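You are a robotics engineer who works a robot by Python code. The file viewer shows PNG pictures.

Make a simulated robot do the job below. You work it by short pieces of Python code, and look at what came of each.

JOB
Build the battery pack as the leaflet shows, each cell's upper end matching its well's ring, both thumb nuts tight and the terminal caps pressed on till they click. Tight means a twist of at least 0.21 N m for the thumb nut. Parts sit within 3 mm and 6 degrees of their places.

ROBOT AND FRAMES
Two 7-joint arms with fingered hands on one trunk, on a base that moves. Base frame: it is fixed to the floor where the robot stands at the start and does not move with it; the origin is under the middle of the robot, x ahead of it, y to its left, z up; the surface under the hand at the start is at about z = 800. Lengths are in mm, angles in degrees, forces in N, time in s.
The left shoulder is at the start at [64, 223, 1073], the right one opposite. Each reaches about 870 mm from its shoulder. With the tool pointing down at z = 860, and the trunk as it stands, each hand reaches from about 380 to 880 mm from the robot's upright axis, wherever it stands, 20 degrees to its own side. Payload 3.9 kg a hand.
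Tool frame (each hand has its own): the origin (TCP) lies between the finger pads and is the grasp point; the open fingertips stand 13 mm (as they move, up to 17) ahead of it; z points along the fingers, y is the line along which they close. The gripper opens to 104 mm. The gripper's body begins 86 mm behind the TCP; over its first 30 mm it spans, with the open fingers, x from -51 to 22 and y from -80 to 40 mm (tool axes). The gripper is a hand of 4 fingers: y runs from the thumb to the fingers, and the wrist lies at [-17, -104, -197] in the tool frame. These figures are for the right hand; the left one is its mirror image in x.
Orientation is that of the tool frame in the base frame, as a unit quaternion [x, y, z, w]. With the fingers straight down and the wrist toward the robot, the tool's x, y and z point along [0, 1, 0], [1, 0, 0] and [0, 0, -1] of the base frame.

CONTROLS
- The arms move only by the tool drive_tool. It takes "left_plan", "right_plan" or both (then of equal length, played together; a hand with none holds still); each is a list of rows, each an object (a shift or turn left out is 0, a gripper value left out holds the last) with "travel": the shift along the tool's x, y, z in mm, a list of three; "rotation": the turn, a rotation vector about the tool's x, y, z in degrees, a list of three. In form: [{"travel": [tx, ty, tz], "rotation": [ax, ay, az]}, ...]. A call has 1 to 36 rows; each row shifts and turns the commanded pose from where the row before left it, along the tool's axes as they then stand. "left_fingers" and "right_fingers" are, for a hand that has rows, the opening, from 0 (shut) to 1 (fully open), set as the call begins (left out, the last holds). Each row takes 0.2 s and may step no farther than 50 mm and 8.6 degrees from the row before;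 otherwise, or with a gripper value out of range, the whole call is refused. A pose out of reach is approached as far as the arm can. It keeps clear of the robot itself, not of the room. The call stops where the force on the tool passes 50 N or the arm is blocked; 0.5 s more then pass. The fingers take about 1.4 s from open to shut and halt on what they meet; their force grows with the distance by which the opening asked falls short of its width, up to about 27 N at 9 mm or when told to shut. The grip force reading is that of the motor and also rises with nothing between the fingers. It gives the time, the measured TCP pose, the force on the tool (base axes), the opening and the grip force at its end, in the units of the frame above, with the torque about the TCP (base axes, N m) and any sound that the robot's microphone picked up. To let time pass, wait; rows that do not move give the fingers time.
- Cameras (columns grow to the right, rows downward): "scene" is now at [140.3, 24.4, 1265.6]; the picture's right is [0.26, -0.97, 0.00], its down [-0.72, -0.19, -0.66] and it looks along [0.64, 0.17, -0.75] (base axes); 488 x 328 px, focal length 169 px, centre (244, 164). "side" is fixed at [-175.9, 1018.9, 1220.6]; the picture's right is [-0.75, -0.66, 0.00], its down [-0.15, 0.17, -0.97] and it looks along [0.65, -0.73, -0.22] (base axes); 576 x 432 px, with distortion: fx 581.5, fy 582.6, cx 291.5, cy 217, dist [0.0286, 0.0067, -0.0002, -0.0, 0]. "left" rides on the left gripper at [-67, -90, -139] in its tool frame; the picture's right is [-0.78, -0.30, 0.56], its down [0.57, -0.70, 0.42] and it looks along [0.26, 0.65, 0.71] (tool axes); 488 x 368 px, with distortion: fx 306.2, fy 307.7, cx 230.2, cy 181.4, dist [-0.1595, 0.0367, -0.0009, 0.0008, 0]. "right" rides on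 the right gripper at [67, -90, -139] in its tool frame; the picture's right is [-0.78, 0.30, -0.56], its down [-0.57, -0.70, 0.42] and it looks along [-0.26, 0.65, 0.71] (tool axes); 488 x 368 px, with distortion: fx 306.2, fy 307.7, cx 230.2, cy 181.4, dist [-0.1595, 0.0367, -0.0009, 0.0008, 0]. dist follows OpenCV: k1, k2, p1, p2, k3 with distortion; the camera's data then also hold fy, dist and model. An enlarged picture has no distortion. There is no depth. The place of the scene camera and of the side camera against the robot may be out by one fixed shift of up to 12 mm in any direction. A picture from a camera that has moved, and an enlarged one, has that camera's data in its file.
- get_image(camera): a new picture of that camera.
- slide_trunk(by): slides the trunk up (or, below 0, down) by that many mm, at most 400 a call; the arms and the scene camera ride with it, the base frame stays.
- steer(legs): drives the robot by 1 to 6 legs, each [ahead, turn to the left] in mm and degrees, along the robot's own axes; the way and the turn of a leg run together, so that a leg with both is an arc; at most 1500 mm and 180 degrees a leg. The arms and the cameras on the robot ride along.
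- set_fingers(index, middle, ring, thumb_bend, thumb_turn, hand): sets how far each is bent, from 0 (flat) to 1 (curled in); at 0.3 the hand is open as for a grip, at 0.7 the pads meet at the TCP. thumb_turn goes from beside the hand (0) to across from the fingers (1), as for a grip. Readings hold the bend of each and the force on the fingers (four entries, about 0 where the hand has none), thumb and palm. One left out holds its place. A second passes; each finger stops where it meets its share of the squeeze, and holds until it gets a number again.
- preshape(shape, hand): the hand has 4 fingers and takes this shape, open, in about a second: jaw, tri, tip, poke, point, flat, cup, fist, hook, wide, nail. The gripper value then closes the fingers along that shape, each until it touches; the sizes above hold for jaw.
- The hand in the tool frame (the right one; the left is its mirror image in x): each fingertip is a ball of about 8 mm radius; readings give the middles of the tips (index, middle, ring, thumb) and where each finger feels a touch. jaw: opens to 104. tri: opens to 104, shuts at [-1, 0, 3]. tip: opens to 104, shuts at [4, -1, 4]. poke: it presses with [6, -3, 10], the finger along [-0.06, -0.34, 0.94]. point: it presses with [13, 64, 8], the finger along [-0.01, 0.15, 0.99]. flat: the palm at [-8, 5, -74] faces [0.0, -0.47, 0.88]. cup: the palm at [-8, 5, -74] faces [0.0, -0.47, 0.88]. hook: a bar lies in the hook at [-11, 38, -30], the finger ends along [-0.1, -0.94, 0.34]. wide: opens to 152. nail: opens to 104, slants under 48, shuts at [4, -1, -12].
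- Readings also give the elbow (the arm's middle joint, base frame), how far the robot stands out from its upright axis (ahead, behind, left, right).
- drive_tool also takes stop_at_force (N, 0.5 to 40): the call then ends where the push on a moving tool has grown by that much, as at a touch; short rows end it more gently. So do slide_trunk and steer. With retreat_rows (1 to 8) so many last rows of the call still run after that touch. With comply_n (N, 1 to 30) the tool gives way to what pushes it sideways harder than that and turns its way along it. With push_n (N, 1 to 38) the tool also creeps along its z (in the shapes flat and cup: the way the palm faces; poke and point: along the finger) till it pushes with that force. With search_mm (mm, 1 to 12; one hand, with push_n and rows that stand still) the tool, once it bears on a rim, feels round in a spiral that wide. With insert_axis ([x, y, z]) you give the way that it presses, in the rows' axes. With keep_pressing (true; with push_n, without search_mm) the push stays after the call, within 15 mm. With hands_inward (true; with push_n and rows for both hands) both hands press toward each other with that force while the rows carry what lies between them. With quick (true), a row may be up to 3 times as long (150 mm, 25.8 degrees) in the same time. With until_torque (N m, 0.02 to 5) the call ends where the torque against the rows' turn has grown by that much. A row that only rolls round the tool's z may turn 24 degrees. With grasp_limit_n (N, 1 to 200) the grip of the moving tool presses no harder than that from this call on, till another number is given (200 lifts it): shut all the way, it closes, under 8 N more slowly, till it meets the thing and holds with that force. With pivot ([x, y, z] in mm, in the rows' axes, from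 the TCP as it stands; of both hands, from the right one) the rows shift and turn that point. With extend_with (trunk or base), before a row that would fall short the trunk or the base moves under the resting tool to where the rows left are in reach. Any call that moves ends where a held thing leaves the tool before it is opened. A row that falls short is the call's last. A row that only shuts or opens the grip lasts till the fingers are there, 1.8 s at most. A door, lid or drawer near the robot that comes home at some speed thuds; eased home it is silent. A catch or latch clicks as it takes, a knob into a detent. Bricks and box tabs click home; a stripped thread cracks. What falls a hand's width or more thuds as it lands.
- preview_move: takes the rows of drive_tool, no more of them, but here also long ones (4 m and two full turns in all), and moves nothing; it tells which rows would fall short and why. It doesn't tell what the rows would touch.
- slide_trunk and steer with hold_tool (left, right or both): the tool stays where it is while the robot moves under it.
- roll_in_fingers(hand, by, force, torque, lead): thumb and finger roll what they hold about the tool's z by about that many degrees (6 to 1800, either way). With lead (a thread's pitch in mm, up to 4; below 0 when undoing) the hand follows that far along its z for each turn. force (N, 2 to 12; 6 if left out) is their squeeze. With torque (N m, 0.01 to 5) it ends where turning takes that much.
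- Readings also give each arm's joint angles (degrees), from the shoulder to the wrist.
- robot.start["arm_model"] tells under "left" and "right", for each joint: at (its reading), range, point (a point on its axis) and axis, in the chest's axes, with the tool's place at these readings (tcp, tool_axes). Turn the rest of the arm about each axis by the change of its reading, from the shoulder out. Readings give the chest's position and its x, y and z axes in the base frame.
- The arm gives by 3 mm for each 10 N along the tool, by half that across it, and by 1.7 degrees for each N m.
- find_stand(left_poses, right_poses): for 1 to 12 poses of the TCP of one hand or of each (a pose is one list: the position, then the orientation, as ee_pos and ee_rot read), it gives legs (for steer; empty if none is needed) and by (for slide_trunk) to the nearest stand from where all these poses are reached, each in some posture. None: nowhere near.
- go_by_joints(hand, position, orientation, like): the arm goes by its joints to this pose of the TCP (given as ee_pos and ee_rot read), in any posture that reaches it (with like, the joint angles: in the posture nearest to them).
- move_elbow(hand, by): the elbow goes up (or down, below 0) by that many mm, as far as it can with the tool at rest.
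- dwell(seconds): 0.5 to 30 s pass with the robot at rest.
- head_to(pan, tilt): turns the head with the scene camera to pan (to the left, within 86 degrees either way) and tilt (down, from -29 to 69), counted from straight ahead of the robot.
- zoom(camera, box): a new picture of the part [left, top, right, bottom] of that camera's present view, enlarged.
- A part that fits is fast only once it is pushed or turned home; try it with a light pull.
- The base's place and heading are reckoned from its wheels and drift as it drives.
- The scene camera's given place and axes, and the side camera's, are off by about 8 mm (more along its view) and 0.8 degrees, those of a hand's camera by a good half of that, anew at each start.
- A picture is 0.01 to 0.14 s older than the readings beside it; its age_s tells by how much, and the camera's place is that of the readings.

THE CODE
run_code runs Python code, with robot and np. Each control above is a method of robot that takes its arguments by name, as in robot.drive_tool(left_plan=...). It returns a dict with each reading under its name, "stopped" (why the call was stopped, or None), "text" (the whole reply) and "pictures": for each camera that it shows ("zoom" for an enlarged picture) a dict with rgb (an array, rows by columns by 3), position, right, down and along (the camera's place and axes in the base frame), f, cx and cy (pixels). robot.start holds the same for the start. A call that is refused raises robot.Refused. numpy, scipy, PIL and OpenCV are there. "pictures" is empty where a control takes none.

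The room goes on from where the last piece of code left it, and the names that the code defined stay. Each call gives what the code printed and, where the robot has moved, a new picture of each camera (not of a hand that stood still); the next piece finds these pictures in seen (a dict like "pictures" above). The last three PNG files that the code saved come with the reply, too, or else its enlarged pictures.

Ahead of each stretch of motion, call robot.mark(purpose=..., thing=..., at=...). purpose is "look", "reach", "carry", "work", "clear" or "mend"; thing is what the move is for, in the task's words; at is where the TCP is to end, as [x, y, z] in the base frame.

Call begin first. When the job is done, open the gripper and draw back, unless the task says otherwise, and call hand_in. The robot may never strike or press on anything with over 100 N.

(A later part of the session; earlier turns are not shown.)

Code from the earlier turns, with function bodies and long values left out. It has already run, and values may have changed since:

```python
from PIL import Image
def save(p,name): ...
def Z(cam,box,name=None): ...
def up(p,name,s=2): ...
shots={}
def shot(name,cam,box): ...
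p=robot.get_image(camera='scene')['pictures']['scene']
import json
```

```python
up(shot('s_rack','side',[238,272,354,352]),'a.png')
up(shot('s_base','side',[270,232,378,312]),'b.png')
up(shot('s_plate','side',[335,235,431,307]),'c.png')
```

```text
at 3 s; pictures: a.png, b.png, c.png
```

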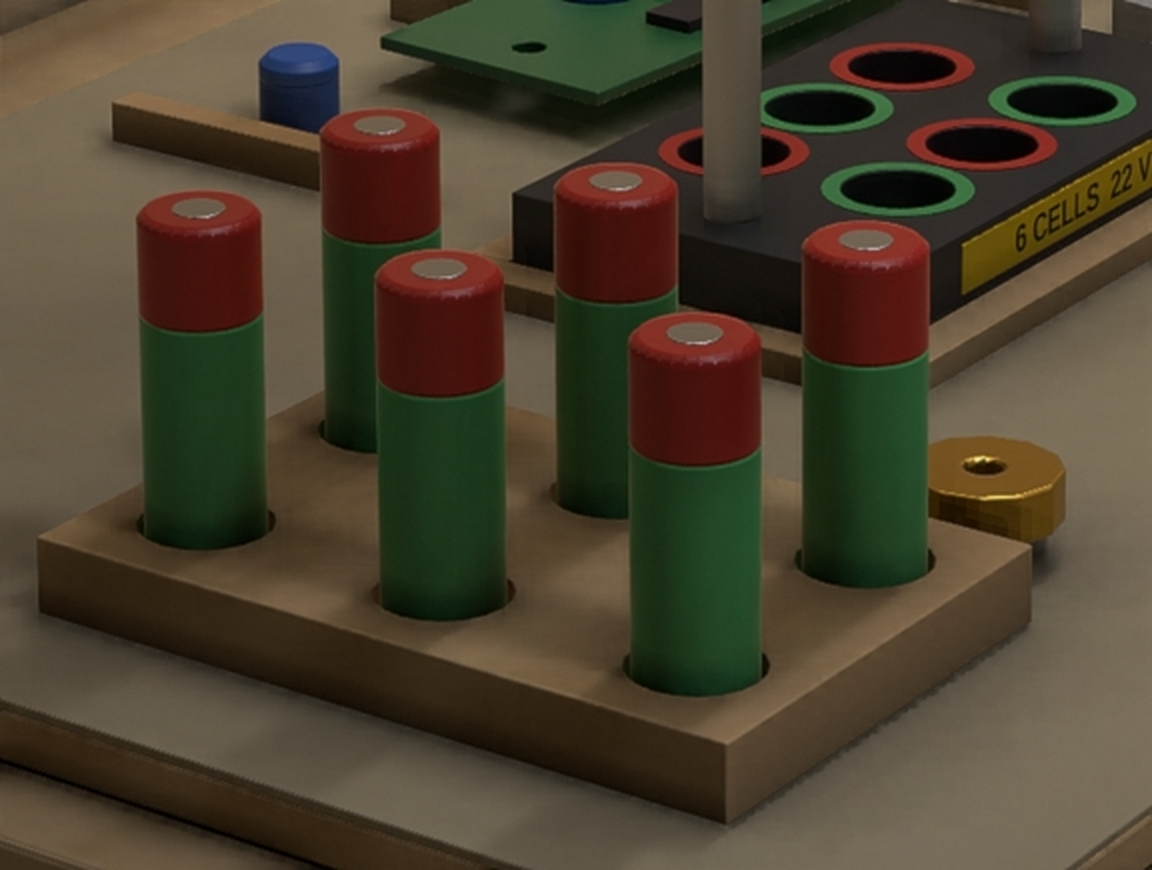

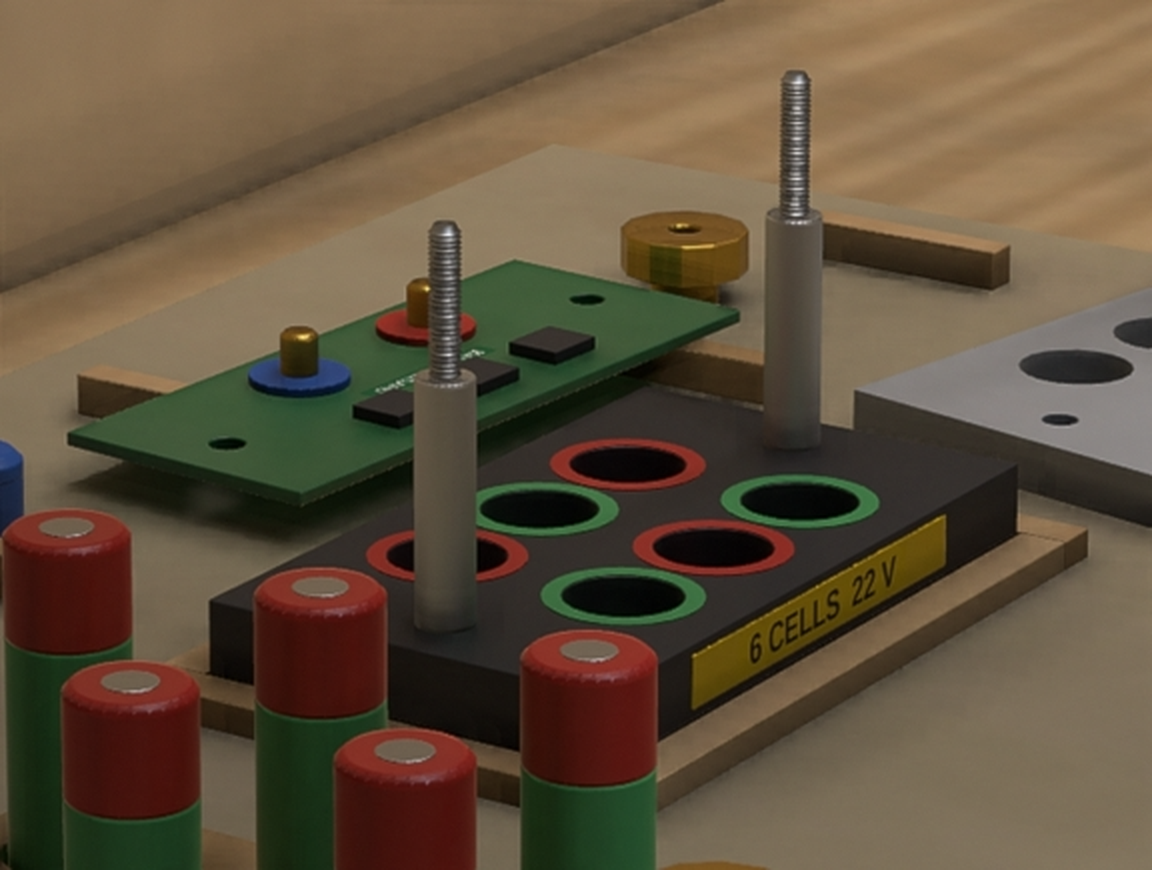

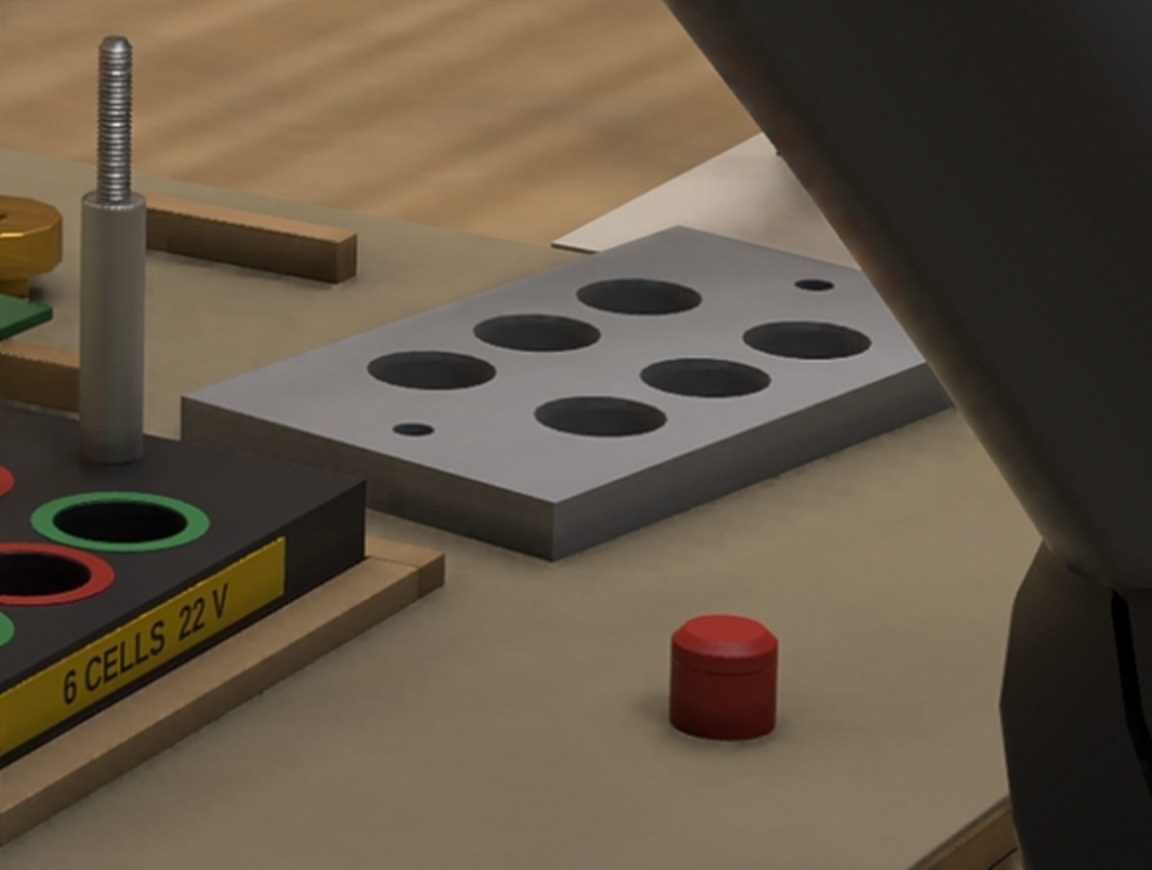

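```python
from scipy.spatial.transform import Rotation as Rot
from scipy.optimize import least_squares
np.set_printoptions(precision=2,suppress=True,linewidth=160)
OBS={
'h2_base':dict(Wfl=(374,284),Wfm=(480,294),Wfr=(587,305),Wnl=(347,382),Wnm=(457,393),Wnr=(568,405),SLt=(225,130),SRt=(689,172),SLs=(240,207),SRs=(685,252),BhL=(581,124),BhR=(959,177),Tb=(710,90),Tr=(843,108),capB=(476,42),Bfl=(558,60),Bnl=(519,185),Hnl=(177,431),Hnr=(714,485),Hfr=(742,264),PhL=(906,473),Pfl=(891,354),Pnl=(820,581)),
'h2_rack':dict(Cfl=(459,103),Cfr=(623,119),Cml=(383,224),Cmr=(556,243),Cnl=(295,361),Cnr=(479,381),N1=(688,513),Rnl=(277,537),Rnr=(595,574),Rfr=(757,212)),
'h2_plate':dict(BhL=(121,97),BhR=(419,139),Bfl=(103,46),Bfr=(459,95),Bnr=(448,196),Bnl=(73,145),Tb=(223,70),Tr=(326,84),N2=(534,136),capB=(38,33),capR=(129,575),PhL=(376,372),PhR=(728,459),P1=(469,352),P2=(557,373),P3=(646,395),P4=(449,435),P5=(541,458),P6=(634,482),Pfl=(365,278),Pfr=(778,377),Pnr=(759,574),Pnl=(308,458),SRt=(206,135)),
'l0_rack':dict(Cfr=(453,88),Cfl=(294,209),Cmr=(616,212),Cml=(434,343),Cnr=(821,369),Cnl=(609,510),N1=(958,330),Rfl=(241,286),Rnl=(617,683),Rnr=(972,459)),
'l0_base':dict(Tb=(817,149),Tr=(951,46),BhL=(731,280),Bfl=(615,280),Bnl=(772,348),capB=(543,330),SLt=(846,407),SLs=(836,487),Hfl=(644,559),Hnl=(934,714),Wfl=(856,487)),
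'r0_board':dict(BhL=(120,171),BhR=(508,353),Tb=(288,187),Tr=(420,254),N2=(643,391),Bfl=(152,65),Bfr=(594,287),Bnr=(494,464),Hfr=(179,461),Pfl=(302,602)),
's_rack':dict(Cfl=(199,208),Cfr=(380,125),Cml=(438,268),Cmr=(615,181),Cnl=(696,333),Cnr=(866,240),N1=(984,465),Rfl=(38,537),Rnl=(727,744),Rnr=(1032,545),capB=(299,52),Wfl=(734,152),Wfr=(902,66),Wnl=(897,189),Wnm=(982,144),Wnr=(1062,100),Hfl=(513,194)),
's_base':dict(Wfl=(447,554),Wfm=(540,509),Wfr=(628,464),Wnl=(623,595),Wnm=(713,548),Wnr=(800,501),SLt=(444,225),SRt=(795,74),SLs=(445,378),SRs=(794,215),BhL=(228,443),BhR=(587,299),Bfl=(68,435),Bnl=(301,494),Bnr=(739,311),Bfr=(516,260),Tb=(299,333),Tr=(424,284),N2=(684,228),Hfl=(210,601),Hnr=(1017,465),Pfl=(855,391),PhL=(1060,419)),
's_plate':dict(PhL=(413,429),PhR=(814,285),P1=(431,370),P2=(537,332),P3=(639,296),P4=(600,416),P5=(705,377),P6=(807,340),Pfl=(182,397),Pnl=(554,502),Pfr=(679,226),capR=(725,630),SRt=(115,40),Hnr=(365,481)),
}
CAMS=['scene','side','left','right']
CAL={c:np.zeros(6) for c in CAMS}
def campose(p,cal=None):
    cal=CAL[p['cam']] if cal is None else cal
    R=np.array([p['right'],p['down'],p['along']],float).T
    U,_,Vt=np.linalg.svd(R); R=U@Vt
    return np.array(p['position'])+R@cal[:3], R@Rot.from_rotvec(np.radians(cal[3:])).as_matrix()
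def proj(p,X,cal=None):
    o,R=campose(p,cal); q=(np.asarray(X,float)-o)@R
    return 2*np.stack([p['f']*q[...,0]/q[...,2]+p['cx'],p['f']*q[...,1]/q[...,2]+p['cy']],-1)
def ray(p,uv,cal=None):
    o,R=campose(p,cal); d=R@np.array([(uv[0]/2-p['cx'])/p['f'],(uv[1]/2-p['cy'])/p['f'],1]); return o,d/np.linalg.norm(d)
def onz(p,uv,z):
    o,d=ray(p,uv); return o+d*(z-o[2])/d[2]
def tri(lst):
    A=np.zeros((3,3));b=np.zeros(3)
    for p,uv in lst:
        o,d=ray(p,uv);M=np.eye(3)-np.outer(d,d);A+=M;b+=M@o
    return np.linalg.solve(A,b)
LEVEL=[['Wfl','Wfm','Wfr','Wnl','Wnm','Wnr','Hnl','Hnr','Hfr','Hfl'],['Cfl','Cfr','Cml','Cmr','Cnl','Cnr'],['PhL','PhR','P1','P2','P3','P4','P5','P6','Pfl','Pfr','Pnl','Pnr'],['Rfl','Rnl','Rnr','Rfr'],['N1','N2'],['capB','capR'],['SLt','SRt'],['SLs','SRs'],['BhL','BhR','Bfl','Bfr','Bnl','Bnr'],['Tb','Tr']]
def bundle(extra=None,verbose=True):
    global PT
    names=sorted({k for o in OBS.values() for k in o})
    X0=[]
    for n in names:
        l=[(shots[s],o[n]) for s,o in OBS.items() if n in o]
        X0.append(tri(l) if len({tuple(np.round(p['position'])) for p,_ in l})>1 else onz(l[0][0],l[0][1],815))
    x0=np.concatenate([np.concatenate([CAL[c] for c in CAMS]),np.ravel(X0)])
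    idx={n:i for i,n in enumerate(names)}
    sig={'scene':[8,8,9,.5,.5,.5],'side':[8,8,9,.5,.5,.5],'left':[2.5,2.5,3,.3,.3,.3],'right':[2.5,2.5,3,.3,.3,.3]}
    def res(x,split=False):
        cal={c:x[6*i:6*i+6] for i,c in enumerate(CAMS)};P=x[24:].reshape(-1,3);r=[];d={}
        for s,o in OBS.items():
            p=shots[s];e=proj(p,P[[idx[n] for n in o]],cal[p['cam']])-np.array(list(o.values()));d[s]=e;r.append(e.ravel()/1.5)
        if split: return d
        for c in CAMS: r.append(cal[c]/sig[c])
        for g in LEVEL:
            z=P[[idx[n] for n in g if n in idx],2]; r.append((z-z.mean())/0.2)
        if extra: r.append(extra(cal,{n:P[i] for n,i in idx.items()}))
        return np.concatenate(r)
    s=least_squares(res,x0,loss='soft_l1',f_scale=2)
    for i,c in enumerate(CAMS): CAL[c]=s.x[6*i:6*i+6]
    PT={n:s.x[24+3*i:27+3*i] for n,i in idx.items()}
    if verbose:
        for k,e in res(s.x,True).items(): print(k,'rms',np.sqrt((e**2).mean()).round(2),'max',np.abs(e).max().round(1),list(OBS[k])[np.abs(e).max(1).argmax()])
        for c in CAMS: print(c,CAL[c])
bundle()
for n,v in PT.items(): print(n,v)
```

```text
h2_base rms 0.77 max 2.8 Hnl
h2_rack rms 0.82 max 2.6 Rnr
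h2_plate rms 0.56 max 2.1 capR
l0_rack rms 0.72 max 2.4 Rnr
l0_base rms 0.79 max 1.7 Bfl
r0_board rms 0.67 max 1.8 Tr
s_rack rms 0.5 max 0.9 Cfl
s_base rms 0.63 max 1.5 Wfl
s_plate rms 0.54 max 1.4 Hnr
scene [-4.36  9.07  3.82 -0.61  0.9   0.04]
side [ 2.9   7.21 -0.61 -0.23 -0.3   0.46]
left [-0.81 -1.36  2.91 -0.15 -0.4  -0.12]
right [ 0.95  0.73 -3.24 -0.16 -0.04 -0.04]
Bfl [635.66 158.94 815.84]
Bfr [641.75   9.51 815.99]
BhL [606.3  143.71 816.16]
BhR [611.6   22.3  816.05]
Bnl [575.71 156.15 815.89]
Bnr [582.29   7.38 815.96]
Cfl [476.38 372.07 875.17]
Cfr [481.72 321.82 875.14]
Cml [426.34 366.81 875.17]
Cmr [431.57 316.55 875.09]
Cnl [375.85 361.5  875.21]
Cnr [381.24 311.34 875.16]
Hfl [533.7  229.55 824.33]
Hfr [549.63  80.58 824.43]
Hnl [450.55 220.16 824.32]
Hnr [466.09  72.25 824.23]
N1 [387.47 270.53 820.55]
N2 [619.45 -21.75 820.49]
P1 [507.28  -8.8  815.14]
P2 [504.99 -40.23 815.17]
P3 [502.56 -71.3  815.19]
P4 [469.02  -5.99 815.15]
P5 [466.79 -37.43 815.14]
P6 [464.27 -68.56 815.14]
Pfl [533.27  32.65 815.01]
Pfr [ 522.01 -116.3   815.08]
PhL [490.27  22.02 815.22]
PhR [481.36 -99.26 815.12]
Pnl [448.86  39.34 815.16]
Pnr [ 437.61 -109.17  815.14]
Rfl [493.41 395.09 818.34]
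Rfr [504.45 303.44 818.3 ]
Rnl [353.88 380.07 818.29]
Rnr [363.6  288.38 818.27]
SLs [493.73 211.01 870.36]
SLt [493.7  210.96 898.66]
SRs [506.47  90.41 870.4 ]
SRt [506.69  90.42 898.72]
Tb [621.04 104.88 826.8 ]
Tr [622.81  62.7  826.81]
Wfl [515.98 183.59 824.5 ]
Wfm [519.22 152.56 824.46]
Wfr [522.7  121.25 824.45]
Wnl [477.94 179.72 824.48]
Wnm [481.18 148.56 824.44]
Wnr [484.53 117.28 824.48]
capB [633.01 186.47 820.1 ]
capR [385.85  86.41 820.09]
at 3 s; pictures: none, as the robot has not moved
```

```python
robot.mark(purpose="reach",thing="first cell",at=[481.7,321.8,869])
r=robot.preshape(shape='tip',hand='left')
print(r['text'])
up(Z('side',[170,60,340,220]),'a.png')
up(Z('scene',[0,10,150,130]),'b.png')
```

```text
t: 3.9
left_ee_pos: [390.6, 463.1, 1069.4]
left_ee_rot: [0.707, 0.708, 0.0, 0.0]
left_force: [1.2, 1.0, -0.4]
left_ft_torque: [-0.02, -0.01, -0.02]
left_gripper_width: 98.0
left_gripper_force: 0.1
left_shape: tip
left_bend: [0.32, 0.92, 0.94, 0.3, 0.98]
left_finger forces: [0.0, 0.0, 0.0, 0.0, 0.0, 0.0]
left_fingertips: [[-12.8, 57.6, 3.2], [10.4, -3.6, -43.5], [30.6, -7.1, -52.2], [0.1, -60.4, 0.7]]
left_joint angles: [-16.2, 73.4, 58.8, 126.7, 88.1, -98.9, 19.6]
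left_elbow: [39.8, 505.5, 1018.3]
right_ee_pos: [612.2, -5.0, 1080.9]
right_ee_rot: [0.707, 0.707, 0.0, 0.0]
right_force: [0.0, -1.2, -0.7]
right_ft_torque: [-0.02, -0.03, -0.03]
right_gripper_width: 103.3
right_gripper_force: 0.0
right_shape: jaw
right_bend: [0.3, 0.3, 0.3, 0.3, 0.98]
right_finger forces: [0.0, 0.0, 0.0, 0.0, 0.1, 0.1]
right_fingertips: [[12.2, 59.5, 2.9], [-11.1, 59.5, 3.9], [-35.2, 59.3, 0.4], [-0.4, -60.1, 0.7]]
right_joint angles: [98.5, 45.8, -60.1, 78.3, -108.2, 88.7, -128.1]
right_elbow: [350.8, -309.5, 1178.3]
trunk travel left (down, up): [-525.0, 415.0]
robot x, y, heading: [-1.1, 1.6, 0.1]
stands out: [690.0, 235.0, 571.0, 384.0]
chest position: [-0.8, -0.5, 1072.3]
chest axes: [[1.0, 0.0, -0.0001], [0.0, 1.0, -0.0001], [0.0001, 0.0001, 1.0]]
head pan, tilt: [13.9, 49.9]
at 4 s; pictures: scene, left, side, a.png, b.png
```

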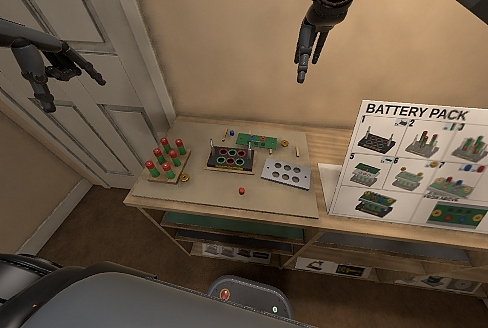

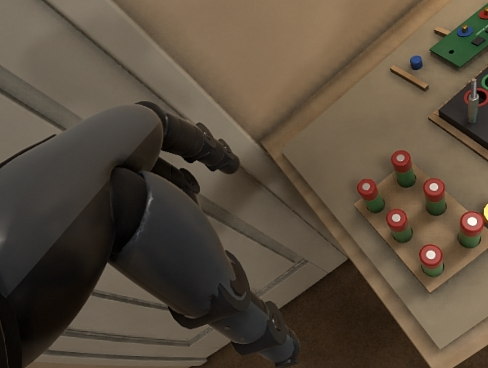

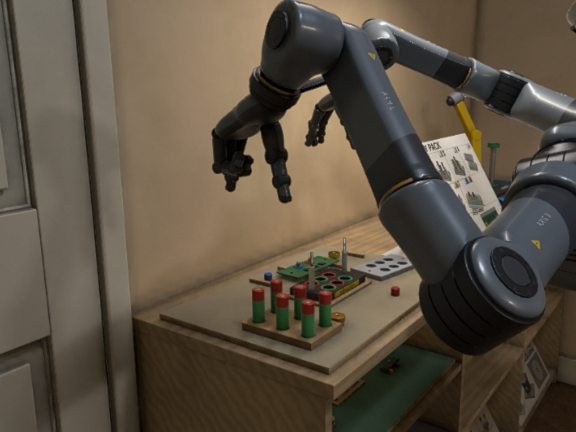

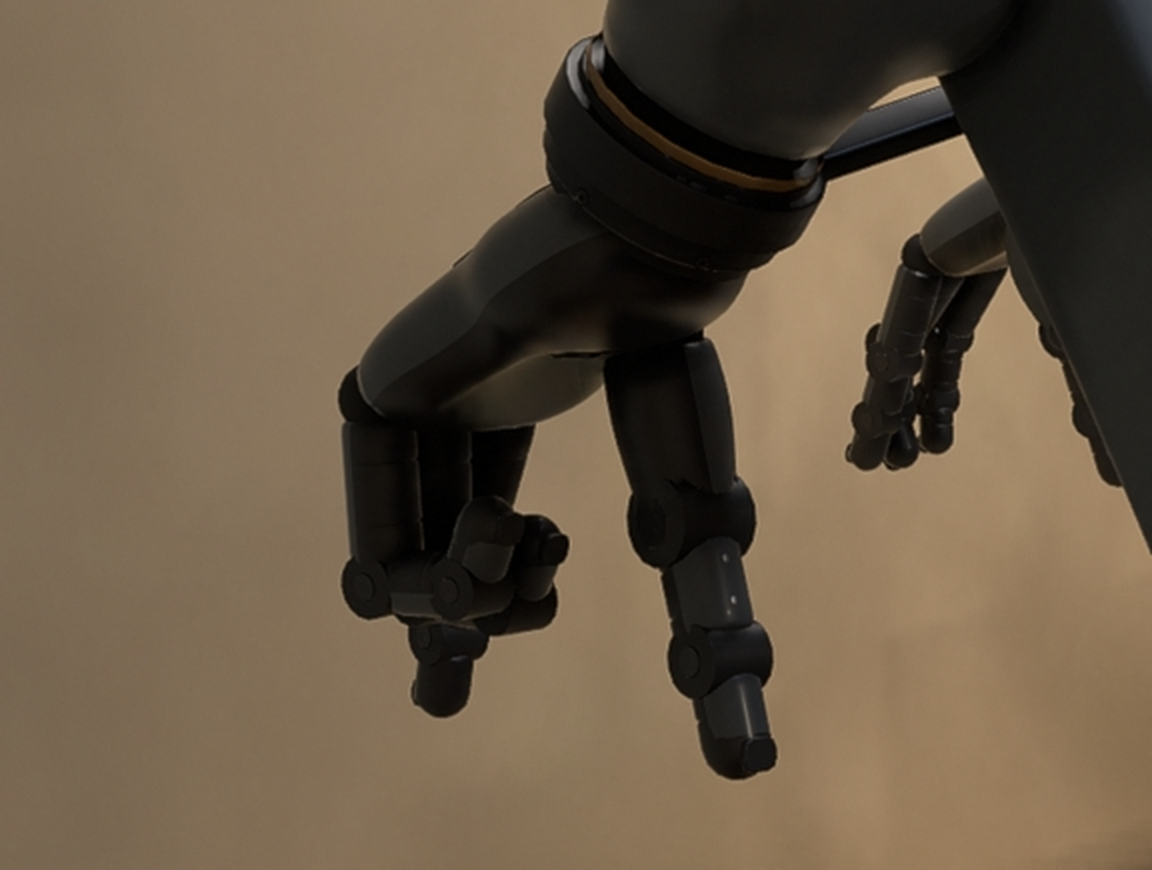

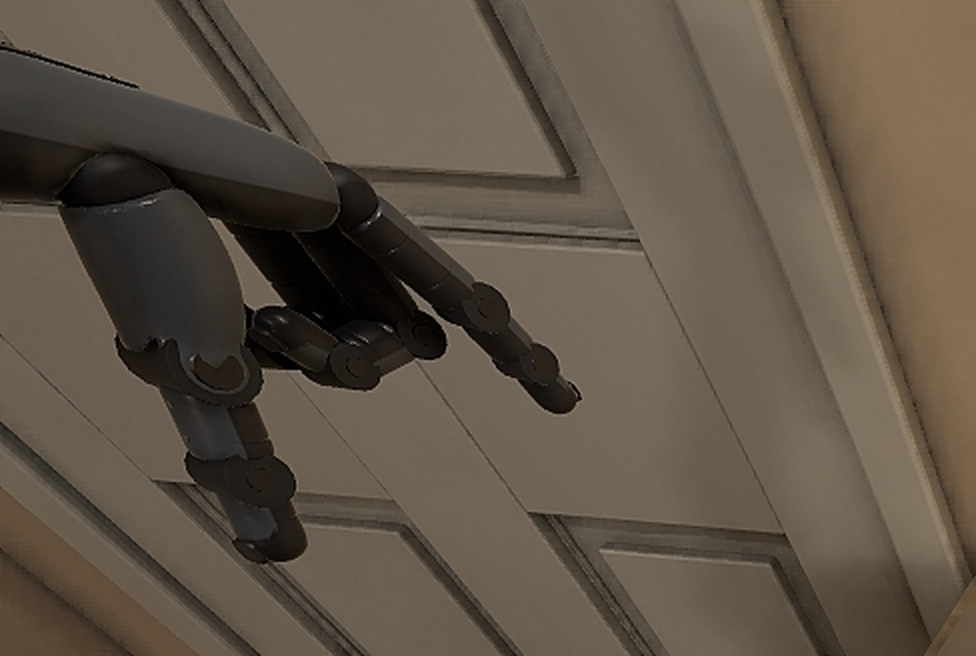

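```python
from PIL import ImageDraw
S=r   # latest readings
def T(h,s=None):
    s=S if s is None else s
    return np.array(s[h+'_ee_pos'],float),Rot.from_quat(s[h+'_ee_rot'])
def tips(h,s=None):
    s=S if s is None else s
    p,R=T(h,s); return p+R.apply(np.array(s[h+'_fingertips'],float))
def circ(c,r,n=(0,0,1),k=48):
    n=np.array(n,float);n/=np.linalg.norm(n);a=np.cross(n,[1,0,0] if abs(n[0])<.9 else [0,1,0]);a/=np.linalg.norm(a);b=np.cross(n,a)
    t=np.linspace(0,2*np.pi,k+1)[:,None];return np.array(c)+r*(np.cos(t)*a+np.sin(t)*b)
def ball(p,c,r=8): return circ(c,r,np.array(c)-campose(p)[0])
def draw(p,curves,name,col=(0,255,255),gain=1.0):
    im=Image.fromarray(np.clip(p['rgb']*gain,0,255).astype(np.uint8)); im=im.resize((im.width*2,im.height*2),Image.LANCZOS);d=ImageDraw.Draw(im)
    for c in curves:
        uv=proj(p,c)
        if uv.ndim==1: d.line([uv[0]-4,uv[1],uv[0]+4,uv[1]],fill=col);d.line([uv[0],uv[1]-4,uv[0],uv[1]+4],fill=col)
        else: d.line([tuple(x) for x in uv],fill=col)
    im.save(name)
for n,cam,box,f in [('s_tips','side',[215,115,335,210],'a.png'),('h_tips','scene',[25,55,115,120],'b.png'),('l_tips','left',[190,130,330,368],'c.png')]:
    p=shot(n,cam,box)
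    draw(p,[ball(p,t) for t in tips('left')]+([ball(p,t) for t in tips('right')] if cam=='side' else []),f,gain=1.8)
    print(n,proj(p,tips('left')))
print(S['left_ee_rot'],S['left_ee_pos'])
```

```text
s_tips [[171.07 633.96]
 [326.54 387.71]
 [240.88 343.65]
 [662.44 718.38]]
h_tips [[771.41 265.97]
 [265.61 148.19]
 [119.76  94.96]
 [232.24 521.82]]
l_tips [[375.91 108.23]
 [200.85 319.61]
 [ 69.89 390.49]
 [523.14 686.19]]
[0.707, 0.708, 0.0, 0.0] [390.6, 463.1, 1069.4]
at 4 s; pictures: a.png, b.png, c.png
```

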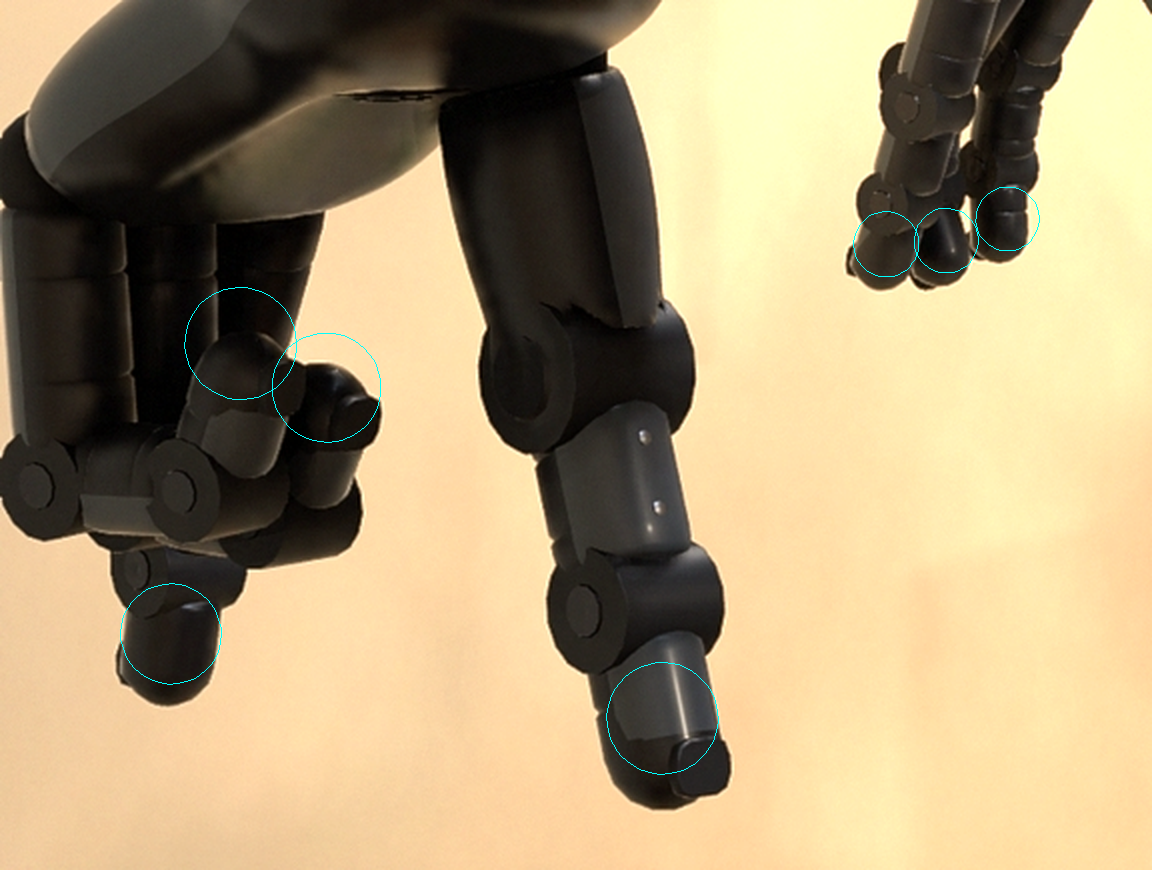

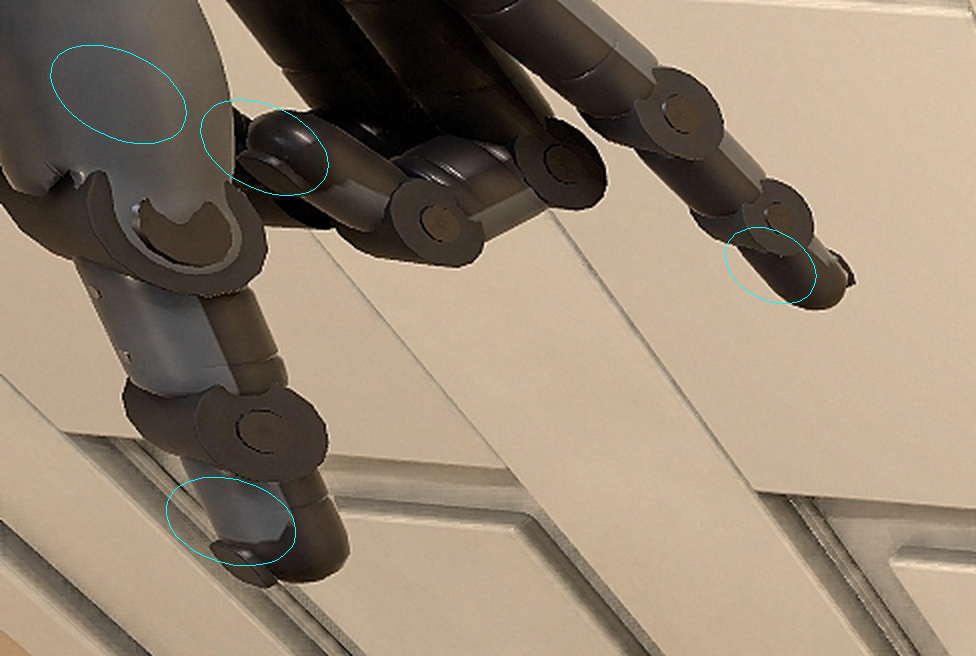

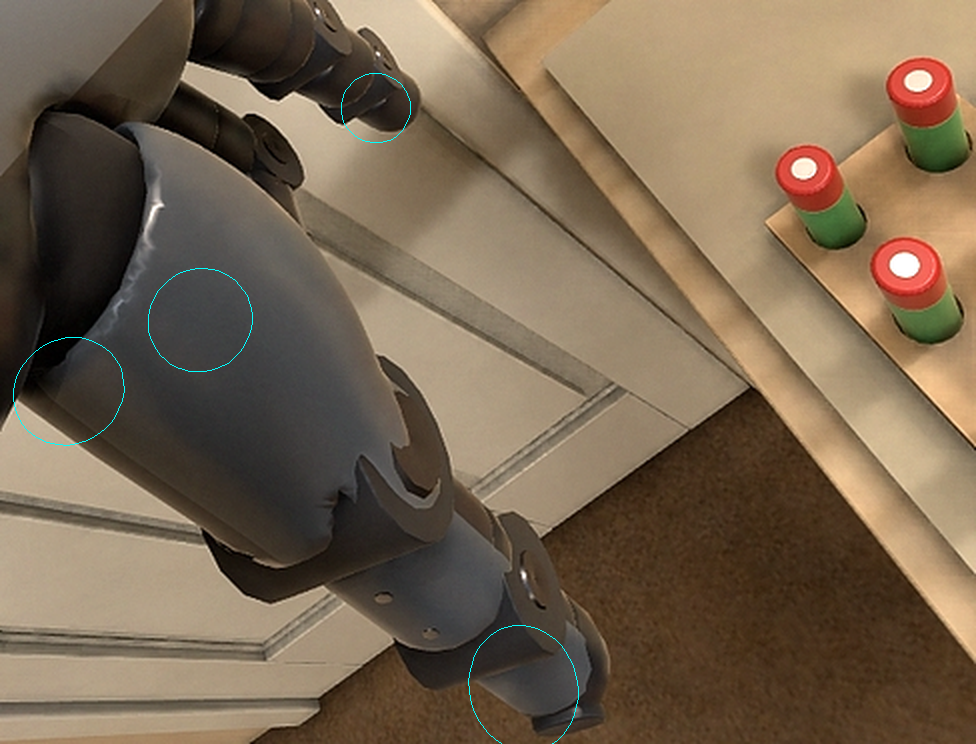

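```python
tl=tips('left');tr=tips('right')
KNOWN=[('s_tips',tl[0],(168,658)),('s_tips',tl[3],(660,753)),('s_tips',tr[0],(883,259)),('s_tips',tr[1],(940,259)),('s_tips',tr[2],(1000,236)),
('h_tips',tl[0],(808,276)),('h_tips',tl[3],(295,543)),('l_tips',tl[0],(390,101)),('l_tips',tl[3],(560,668))]
def kres(cal,P):
    out=[]
    for s,X,uv in KNOWN:
        p=shots[s];o,R=campose(p,cal[p['cam']]);d=(X-o)@R[:,2]
        out.append((proj(p,X,cal[p['cam']])-uv)*d/(2*p['f'])/0.9)
    return np.concatenate(out)
bundle(kres)
print(kres(CAL,PT).reshape(-1,2))
for n,v in PT.items(): print(n,v)
def width(s,a,b,X):
    p=shots[s];o,R=campose(p);d=(X-o)@R[:,2];return np.linalg.norm(np.subtract(a,b))*d/(2*p['f'])
print('cell',width('s_rack',(629,400),(761,400),PT['Cnl']),'well',width('s_base',(562,595),(685,595),PT['Wnl']),'platehole',width('s_plate',(534,416),(667,416),PT['P4']),'small',width('s_plate',(392,429),(434,429),PT['PhL']))
print('stud',width('s_base',(429,300),(460,300),PT['SLt']),'post',width('s_base',(414,500),(476,500),PT['SLt']),'nut',width('s_base',(621,250),(748,250),PT['N2']),'cap',width('s_plate',(670,690),(778,690),PT['capR']),'term',width('s_base',(280,350),(319,350),PT['Tb']),'bhole',width('s_base',(209,443),(247,443),PT['BhL']))
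print('rackhole',width('s_rack',(622,666),(770,666),PT['Cnl']))
```

```text
h2_base rms 0.77 max 2.8 Hnl
h2_rack rms 0.84 max 2.5 Rnr
h2_plate rms 0.56 max 2.0 capR
l0_rack rms 0.74 max 2.3 Rnr
l0_base rms 0.82 max 1.9 Bfl
r0_board rms 0.7 max 1.9 Tr
s_rack rms 0.53 max 1.0 Cfl
s_base rms 0.63 max 1.5 Wfl
s_plate rms 0.54 max 1.4 Hnr
scene [-9.75  7.05 -0.2  -0.66  0.88  0.12]
side [ 1.48  2.66 -1.05 -0.25 -0.17  0.46]
left [-5.55  0.33 -0.77 -0.18 -0.22 -0.03]
right [-0.63  0.16 -9.8  -0.21 -0.24  0.09]
[[ 0.15  0.47]
 [ 0.18 -0.75]
 [-0.63  0.61]
 [ 0.19 -0.47]
 [ 0.5  -0.16]
 [ 0.11  1.94]
 [-2.11 -0.49]
 [ 0.96  0.1 ]
 [-1.87 -1.4 ]]
Bfl [629.93 163.11 822.45]
Bfr [635.71  14.6  822.6 ]
BhL [600.75 147.99 822.77]
BhR [605.82  27.31 822.66]
Bnl [570.41 160.4  822.5 ]
Bnr [576.7   12.51 822.58]
Cfl [472.16 375.25 881.51]
Cfr [477.39 325.27 881.47]
Cml [422.45 370.11 881.52]
Cmr [427.59 320.11 881.42]
Cnl [372.3  364.92 881.56]
Cnr [377.58 315.02 881.5 ]
Hfl [528.82 233.44 830.91]
Hfr [544.38  85.24 831.01]
Hnl [446.21 224.19 830.91]
Hnr [461.43  77.09 830.82]
N1 [383.61 274.39 827.21]
N2 [613.51 -16.42 827.13]
P1 [502.17  -3.51 821.79]
P2 [499.83 -34.74 821.83]
P3 [497.36 -65.62 821.84]
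P4 [464.18  -0.69 821.8 ]
P5 [461.9  -31.94 821.8 ]
P6 [459.33 -62.87 821.79]
Pfl [528.06  37.66 821.65]
Pfr [ 516.57 -110.33  821.74]
PhL [485.33  27.14 821.87]
PhR [476.25 -93.38 821.78]
Pnl [444.24  44.4  821.81]
Pnr [ 432.82 -103.19  821.79]
Rfl [489.04 398.08 825.04]
Rfr [499.83 306.95 825.01]
Rnl [350.39 383.41 825.01]
Rnr [359.9  292.19 824.98]
SLs [489.18 215.04 876.65]
SLt [489.22 214.99 904.76]
SRs [501.63  95.06 876.68]
SRt [501.9   95.05 904.82]
Tb [615.36 109.36 833.32]
Tr [617.04  67.43 833.33]
Wfl [511.15 187.75 831.08]
Wfm [514.33 156.89 831.04]
Wfr [517.73 125.75 831.03]
Wnl [473.38 183.94 831.07]
Wnm [476.55 152.95 831.02]
Wnr [479.82 121.84 831.06]
capB [627.34 190.49 826.7 ]
capR [381.75  91.24 826.71]
cell 20.77010072427822 well 22.150562280571712 platehole 23.736280937014264 small 7.456436380430002
stud 5.437029044438632 post 10.874058088877264 nut 27.72698716169583 cap 17.40042819072192 term 7.938888763683025 bhole 7.520230675632442
rackhole 23.287688690857397
at 4 s; pictures: none, as the robot has not moved
```

```python
from scipy.spatial.transform import Slerp
RD=Rot.from_matrix(np.array([[0,1,0],[1,0,0],[0,0,-1.]]).T)
def down(yaw): return Rot.from_euler('z',yaw,degrees=True)*RD
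def yaw_of(R): y=R.apply([0,1,0]); return np.degrees(np.arctan2(y[1],y[0]))
def dense(start,wps,blend=40):
    P=[np.array(start[0],float)]+[np.array(w[0],float) for w in wps]; Rs=[start[1]]+[w[1] for w in wps]
    sl=Slerp(np.arange(len(P)),Rot.concatenate(Rs))
    def at(u):
        i=min(int(u),len(P)-2); return P[i]+(P[i+1]-P[i])*(u-i)
    L=[max(np.linalg.norm(P[i+1]-P[i]),1e-6) for i in range(len(P)-1)]
    pts=[];us=[];u0=0
    for i in range(1,len(P)):
        if i<len(P)-1:
            b=wps[i-1][2] if len(wps[i-1])>2 else blend
            a=i-min(.5,b/L[i-1]);c=i+min(.5,b/L[i])
        else: a=i
        for u in np.linspace(u0,a,40): pts.append(at(u));us.append(u)
        if i<len(P)-1:
            for t in np.linspace(0,1,30)[1:-1]:
                pts.append((1-t)**2*at(a)+2*t*(1-t)*P[i]+t*t*at(c));us.append((1-t)**2*a+2*t*(1-t)*i+t*t*c)
            u0=c
    return np.array(pts),np.clip(np.array(us),0,len(P)-1),sl
def sample(start,wps,v=36,w=7.5,n=None,blend=40):
    pts,us,sl=dense(start,wps,blend);R=sl(us)
    ds=np.maximum(np.linalg.norm(np.diff(pts,axis=0),axis=1)/v,np.degrees((R[:-1].inv()*R[1:]).magnitude())/w)+1e-9
    s=np.r_[0,np.cumsum(ds)];tot=s[-1]
    m=max(2,int(np.ceil(tot+2))) if n is None else n
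    k=np.arange(m)+.5; wt=np.minimum(1,np.minimum(k,m-k)/2.0); q=np.cumsum(wt)/wt.sum()*tot
    return [(np.array([np.interp(x,s,pts[:,j]) for j in range(3)]),sl(float(np.interp(x,s,us)))) for x in q]
def rows_of(start,poses):
    out=[];p,R=start
    for p2,R2 in poses:
        out.append({'travel':[float(x) for x in R.inv().apply(p2-p)],'rotation':[float(x) for x in np.degrees((R.inv()*R2).as_rotvec())]});p,R=p2,R2
    return out
def brief(r,hs=('left','right')):
    print('t',r['t'],'stopped',r['stopped'])
    for h in hs:
        p,R=T(h,r)
        print(h,p,'yaw',round(yaw_of(R),1),'z',R.apply([0,0,1]).round(3).tolist(),'F',r[h+'_force'],'M',r[h+'_ft_torque'],'w',r[h+'_gripper_width'],'g',r[h+'_gripper_force'])
        print('   tips',r[h+'_fingertips'][0],r[h+'_fingertips'][3],'ff',r[h+'_finger forces'],'q',r[h+'_joint angles'])
    known=('t:','left_','right_','trunk travel','robot x','stands out','chest','head pan')
    for l in r['text'].split('\n'):
        if not l.startswith(known) or 'touch' in l: print('  >>',l)
def plans(left=None,right=None,v=36,w=7.5,blend=40,hold=0,starts=None):
    W={h:x for h,x in (('left',left),('right',right)) if x}
    st={h:(starts[h] if starts and h in starts else T(h)) for h in W}
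    n=max(len(sample(st[h],W[h],v,w,blend=blend)) for h in W)
    return {h+'_plan':rows_of(st[h],sample(st[h],W[h],v,w,n,blend))+[{'travel':[0,0,0]}]*hold for h in W}
def go(left=None,right=None,v=36,w=7.5,blend=40,hold=0,quiet=False,**kw):
    global S
    pl=plans(left,right,v,w,blend,hold)
    S=robot.drive_tool(**pl,**kw)
    if not quiet:
        brief(S,[k[:-5] for k in pl])
        for h,x in (('left',left),('right',right)):
            if x: print('   err',h,T(h)[0]-x[-1][0],np.degrees((T(h)[1]*x[-1][1].inv()).as_rotvec()))
    return S
def prev(left=None,right=None,**kw):
    print(robot.preview_move(**plans(left,right,**kw))['text'])
# curled finger geometry
pL,RL=T('left')
def on_toolx(s,uv,x):
    o,d=ray(shots[s],uv);o=RL.inv().apply(o-pL);d=RL.inv().apply(d);return o+d*(x-o[0])/d[0]
print('mid PIP',on_toolx('h_tips',(562,163),1),'mid DIP',on_toolx('h_tips',(437,222),2),'ring PIP',on_toolx('s_tips',(35,485),42),'ring DIP',on_toolx('s_tips',(178,490),40))
print('idx DIP',on_toolx('h_tips',(778,215),-21),'thumb IP',on_toolx('h_tips',(262,432),-9),on_toolx('s_tips',(582,610),9))
c=PT['Cfr']
prev(left=[(c+[0,4,60],down(6))])
prev(left=[(c+[0,4,60],down(6)),(c+[0,4,-5],down(6)),(c+[0,4,100],down(6)),(PT['Wfr']+[0,4,160],down(6)),(PT['Wfr']+[0,4,50],down(6))],v=48)
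```

```text
mid PIP [  1.    33.28 -31.67] mid DIP [  2.     4.12 -31.64] ring PIP [ 42.    25.2  -34.44] ring DIP [ 40.    -3.5  -36.12]
idx DIP [-21.    54.25 -14.66] thumb IP [ -9.   -54.06 -19.5 ] [  9.   -53.57 -19.89]
every row is in reach
left fingertips at the last pose, as now bent (base frame): [[537.0, 323.0, 939.0], [474.0, 339.0, 986.0], [468.0, 358.0, 994.0], [418.0, 323.0, 941.0]]
every row is in reach
left fingertips at the last pose, as now bent (base frame): [[577.0, 123.0, 879.0], [514.0, 140.0, 926.0], [508.0, 158.0, 934.0], [458.0, 123.0, 881.0]]
at 4 s; pictures: scene, side
```

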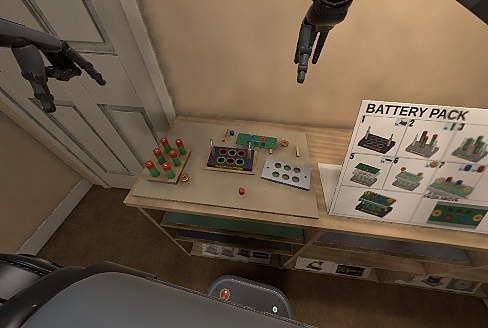

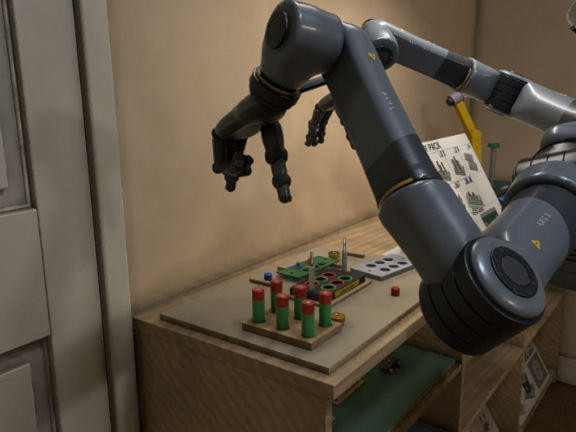

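```python
c=PT['Cfr']
robot.mark(purpose="reach",thing="first cell",at=[float(x) for x in c+[0,4,-5]])
go(left=[(c+[0,4,45],down(6))],left_fingers=0.38)
print(S['left_fingertips'])
p=shot('l1_all','left',[0,0,488,368]);
draw(p,[PT[n] for n in PT]+[ball(p,t,7) for t in tips('left')[[0,3]]],'a.png')
```

```text
t 6.0 stopped None
left [477.5 329.7 925.7] yaw 5.8 z [-0.006, -0.0, -1.0] F [-0.4, -0.2, 0.7] M [0.04, 0.04, -0.04] w 37.6 g 0.0
   tips [-8.8, 25.6, 4.2] [-0.8, -28.3, 3.3] ff [0.1, 0.0, 0.0, 0.0, 0.0, 0.0] q [-14.8, 89.2, 18.7, 138.9, 64.0, -70.2, 54.5]
  >> left joints allow a turn about the tool's z of: [220.0, -120.0]
   err left [ 0.11  0.43 -0.77] [-0.02  0.32 -0.16]
[[-8.8, 25.6, 4.2], [11.2, -3.2, -46.1], [29.1, -6.7, -54.2], [-0.8, -28.3, 3.3]]
at 6 s; pictures: scene, left, side, a.png
```

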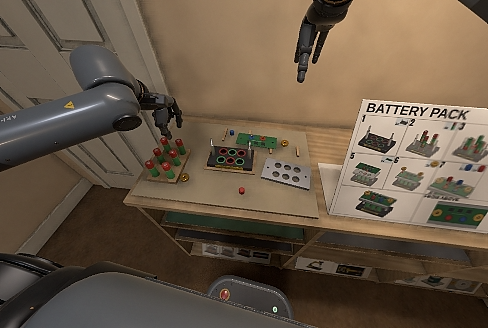

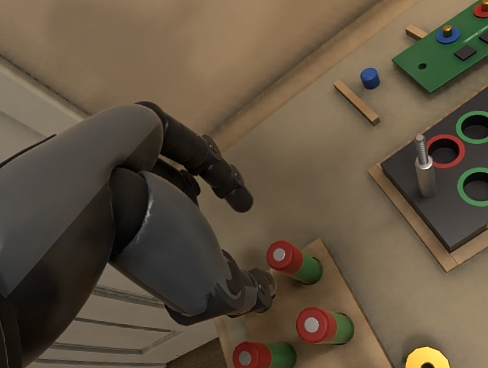

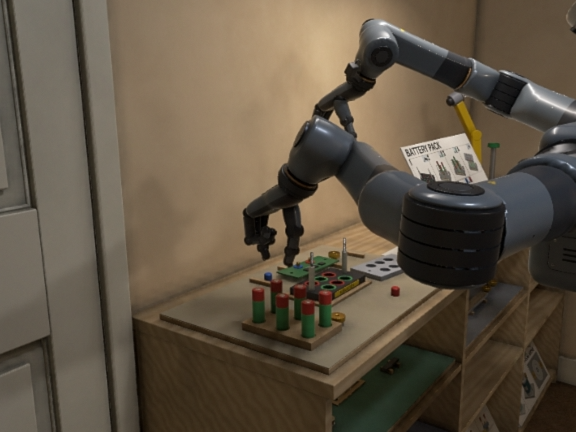

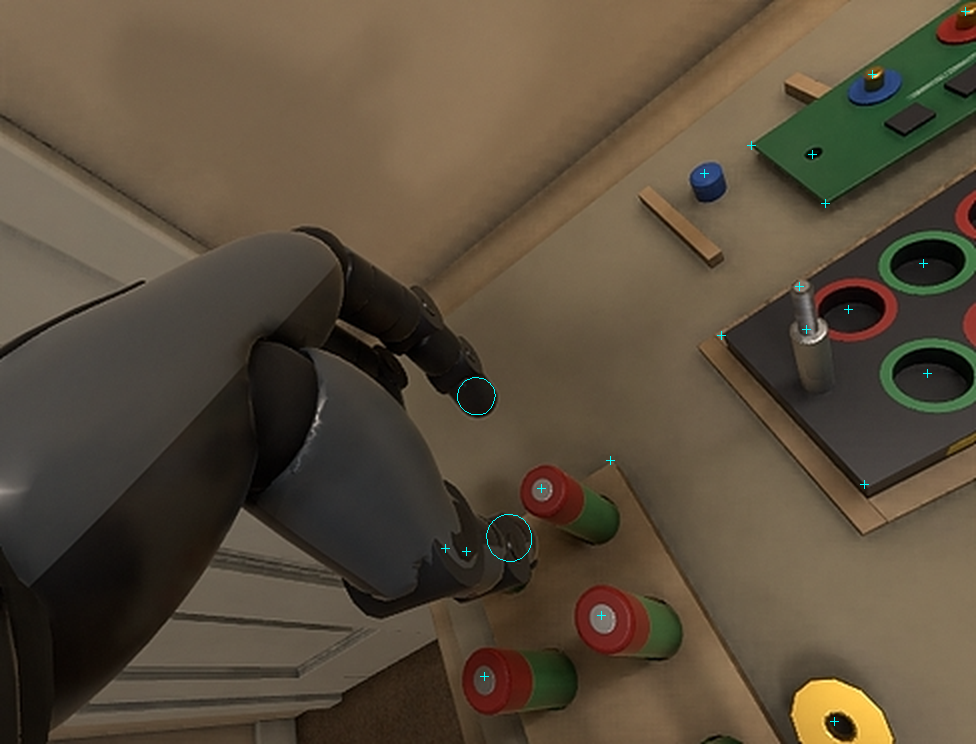

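```python
def look(name,cam,box,file,extra=(),gain=1.3,tipr=7):
    p=shot(name,cam,box);p['S']=S
    cur=[PT[n] for n in PT]+list(extra)
    for h in ('left','right'):
        for t in tips(h)[[0,3]]:
            if (t-campose(p)[0])@campose(p)[1][:,2]>30: cur.append(ball(p,t,tipr))
    draw(p,cur,file,gain=gain)
    H,W=p['rgb'].shape[:2]
    print(name,{n:tuple(int(round(a)) for a in proj(p,PT[n])) for n in PT if 0<proj(p,PT[n])[0]<2*W and 0<proj(p,PT[n])[1]<2*H})
    return p
look('l1_rack','left',[215,180,465,368],'a.png')
look('l1_base','left',[300,0,488,260],'b.png')
p=look('s1','side',[225,215,345,330],'c.png',gain=1.6)
print(proj(p,tips('left')),proj(shots['l1_rack'],tips('left')))
```

```text
l1_rack {'Cfl': (29, 372), 'Cfr': (220, 253), 'Cml': (106, 625), 'Cmr': (338, 504), 'Hnl': (858, 245), 'N1': (800, 714), 'Rfl': (70, 378), 'Rfr': (355, 198)}
l1_base {'Bfl': (644, 205), 'BhL': (733, 218), 'Bnl': (752, 288), 'Cfr': (339, 703), 'Hfl': (601, 480), 'Hnl': (809, 697), 'Rfr': (439, 662), 'SLs': (724, 472), 'SLt': (714, 410), 'Tb': (821, 101), 'Tr': (957, 9), 'Wfl': (786, 442), 'Wfm': (895, 375), 'Wnl': (901, 536), 'capB': (577, 245)}
s1 {'Bfl': (510, 431), 'Bfr': (828, 307), 'BhL': (623, 438), 'BhR': (879, 335), 'Bnl': (676, 473), 'Bnr': (987, 343), 'Cfl': (370, 560), 'Cfr': (509, 497), 'Cml': (554, 607), 'Cmr': (689, 540), 'Cnl': (750, 656), 'Cnr': (881, 585), 'Hfl': (611, 549), 'Hfr': (923, 397), 'Hnl': (891, 616), 'N1': (971, 758), 'N2': (948, 284), 'Pfl': (1070, 399), 'Rfl': (248, 813), 'Rfr': (496, 682), 'Rnr': (1008, 819), 'SLs': (778, 391), 'SLt': (778, 282), 'SRs': (1027, 276), 'SRt': (1027, 175), 'Tb': (675, 359), 'Tr': (764, 324), 'Wfl': (780, 517), 'Wfm': (846, 484), 'Wfr': (908, 452), 'Wnl': (905, 546), 'Wnm': (969, 512), 'Wnr': (1031, 479), 'capB':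 (448, 442)}
[[427.52 305.51]
 [468.75 129.1 ]
 [430.03 112.44]
 [596.21 349.09]] [[  90.36   70.57]
 [-146.    163.84]
 [-275.64  234.04]
 [ 155.55  350.62]]
at 6 s; pictures: a.png, b.png, c.png
```

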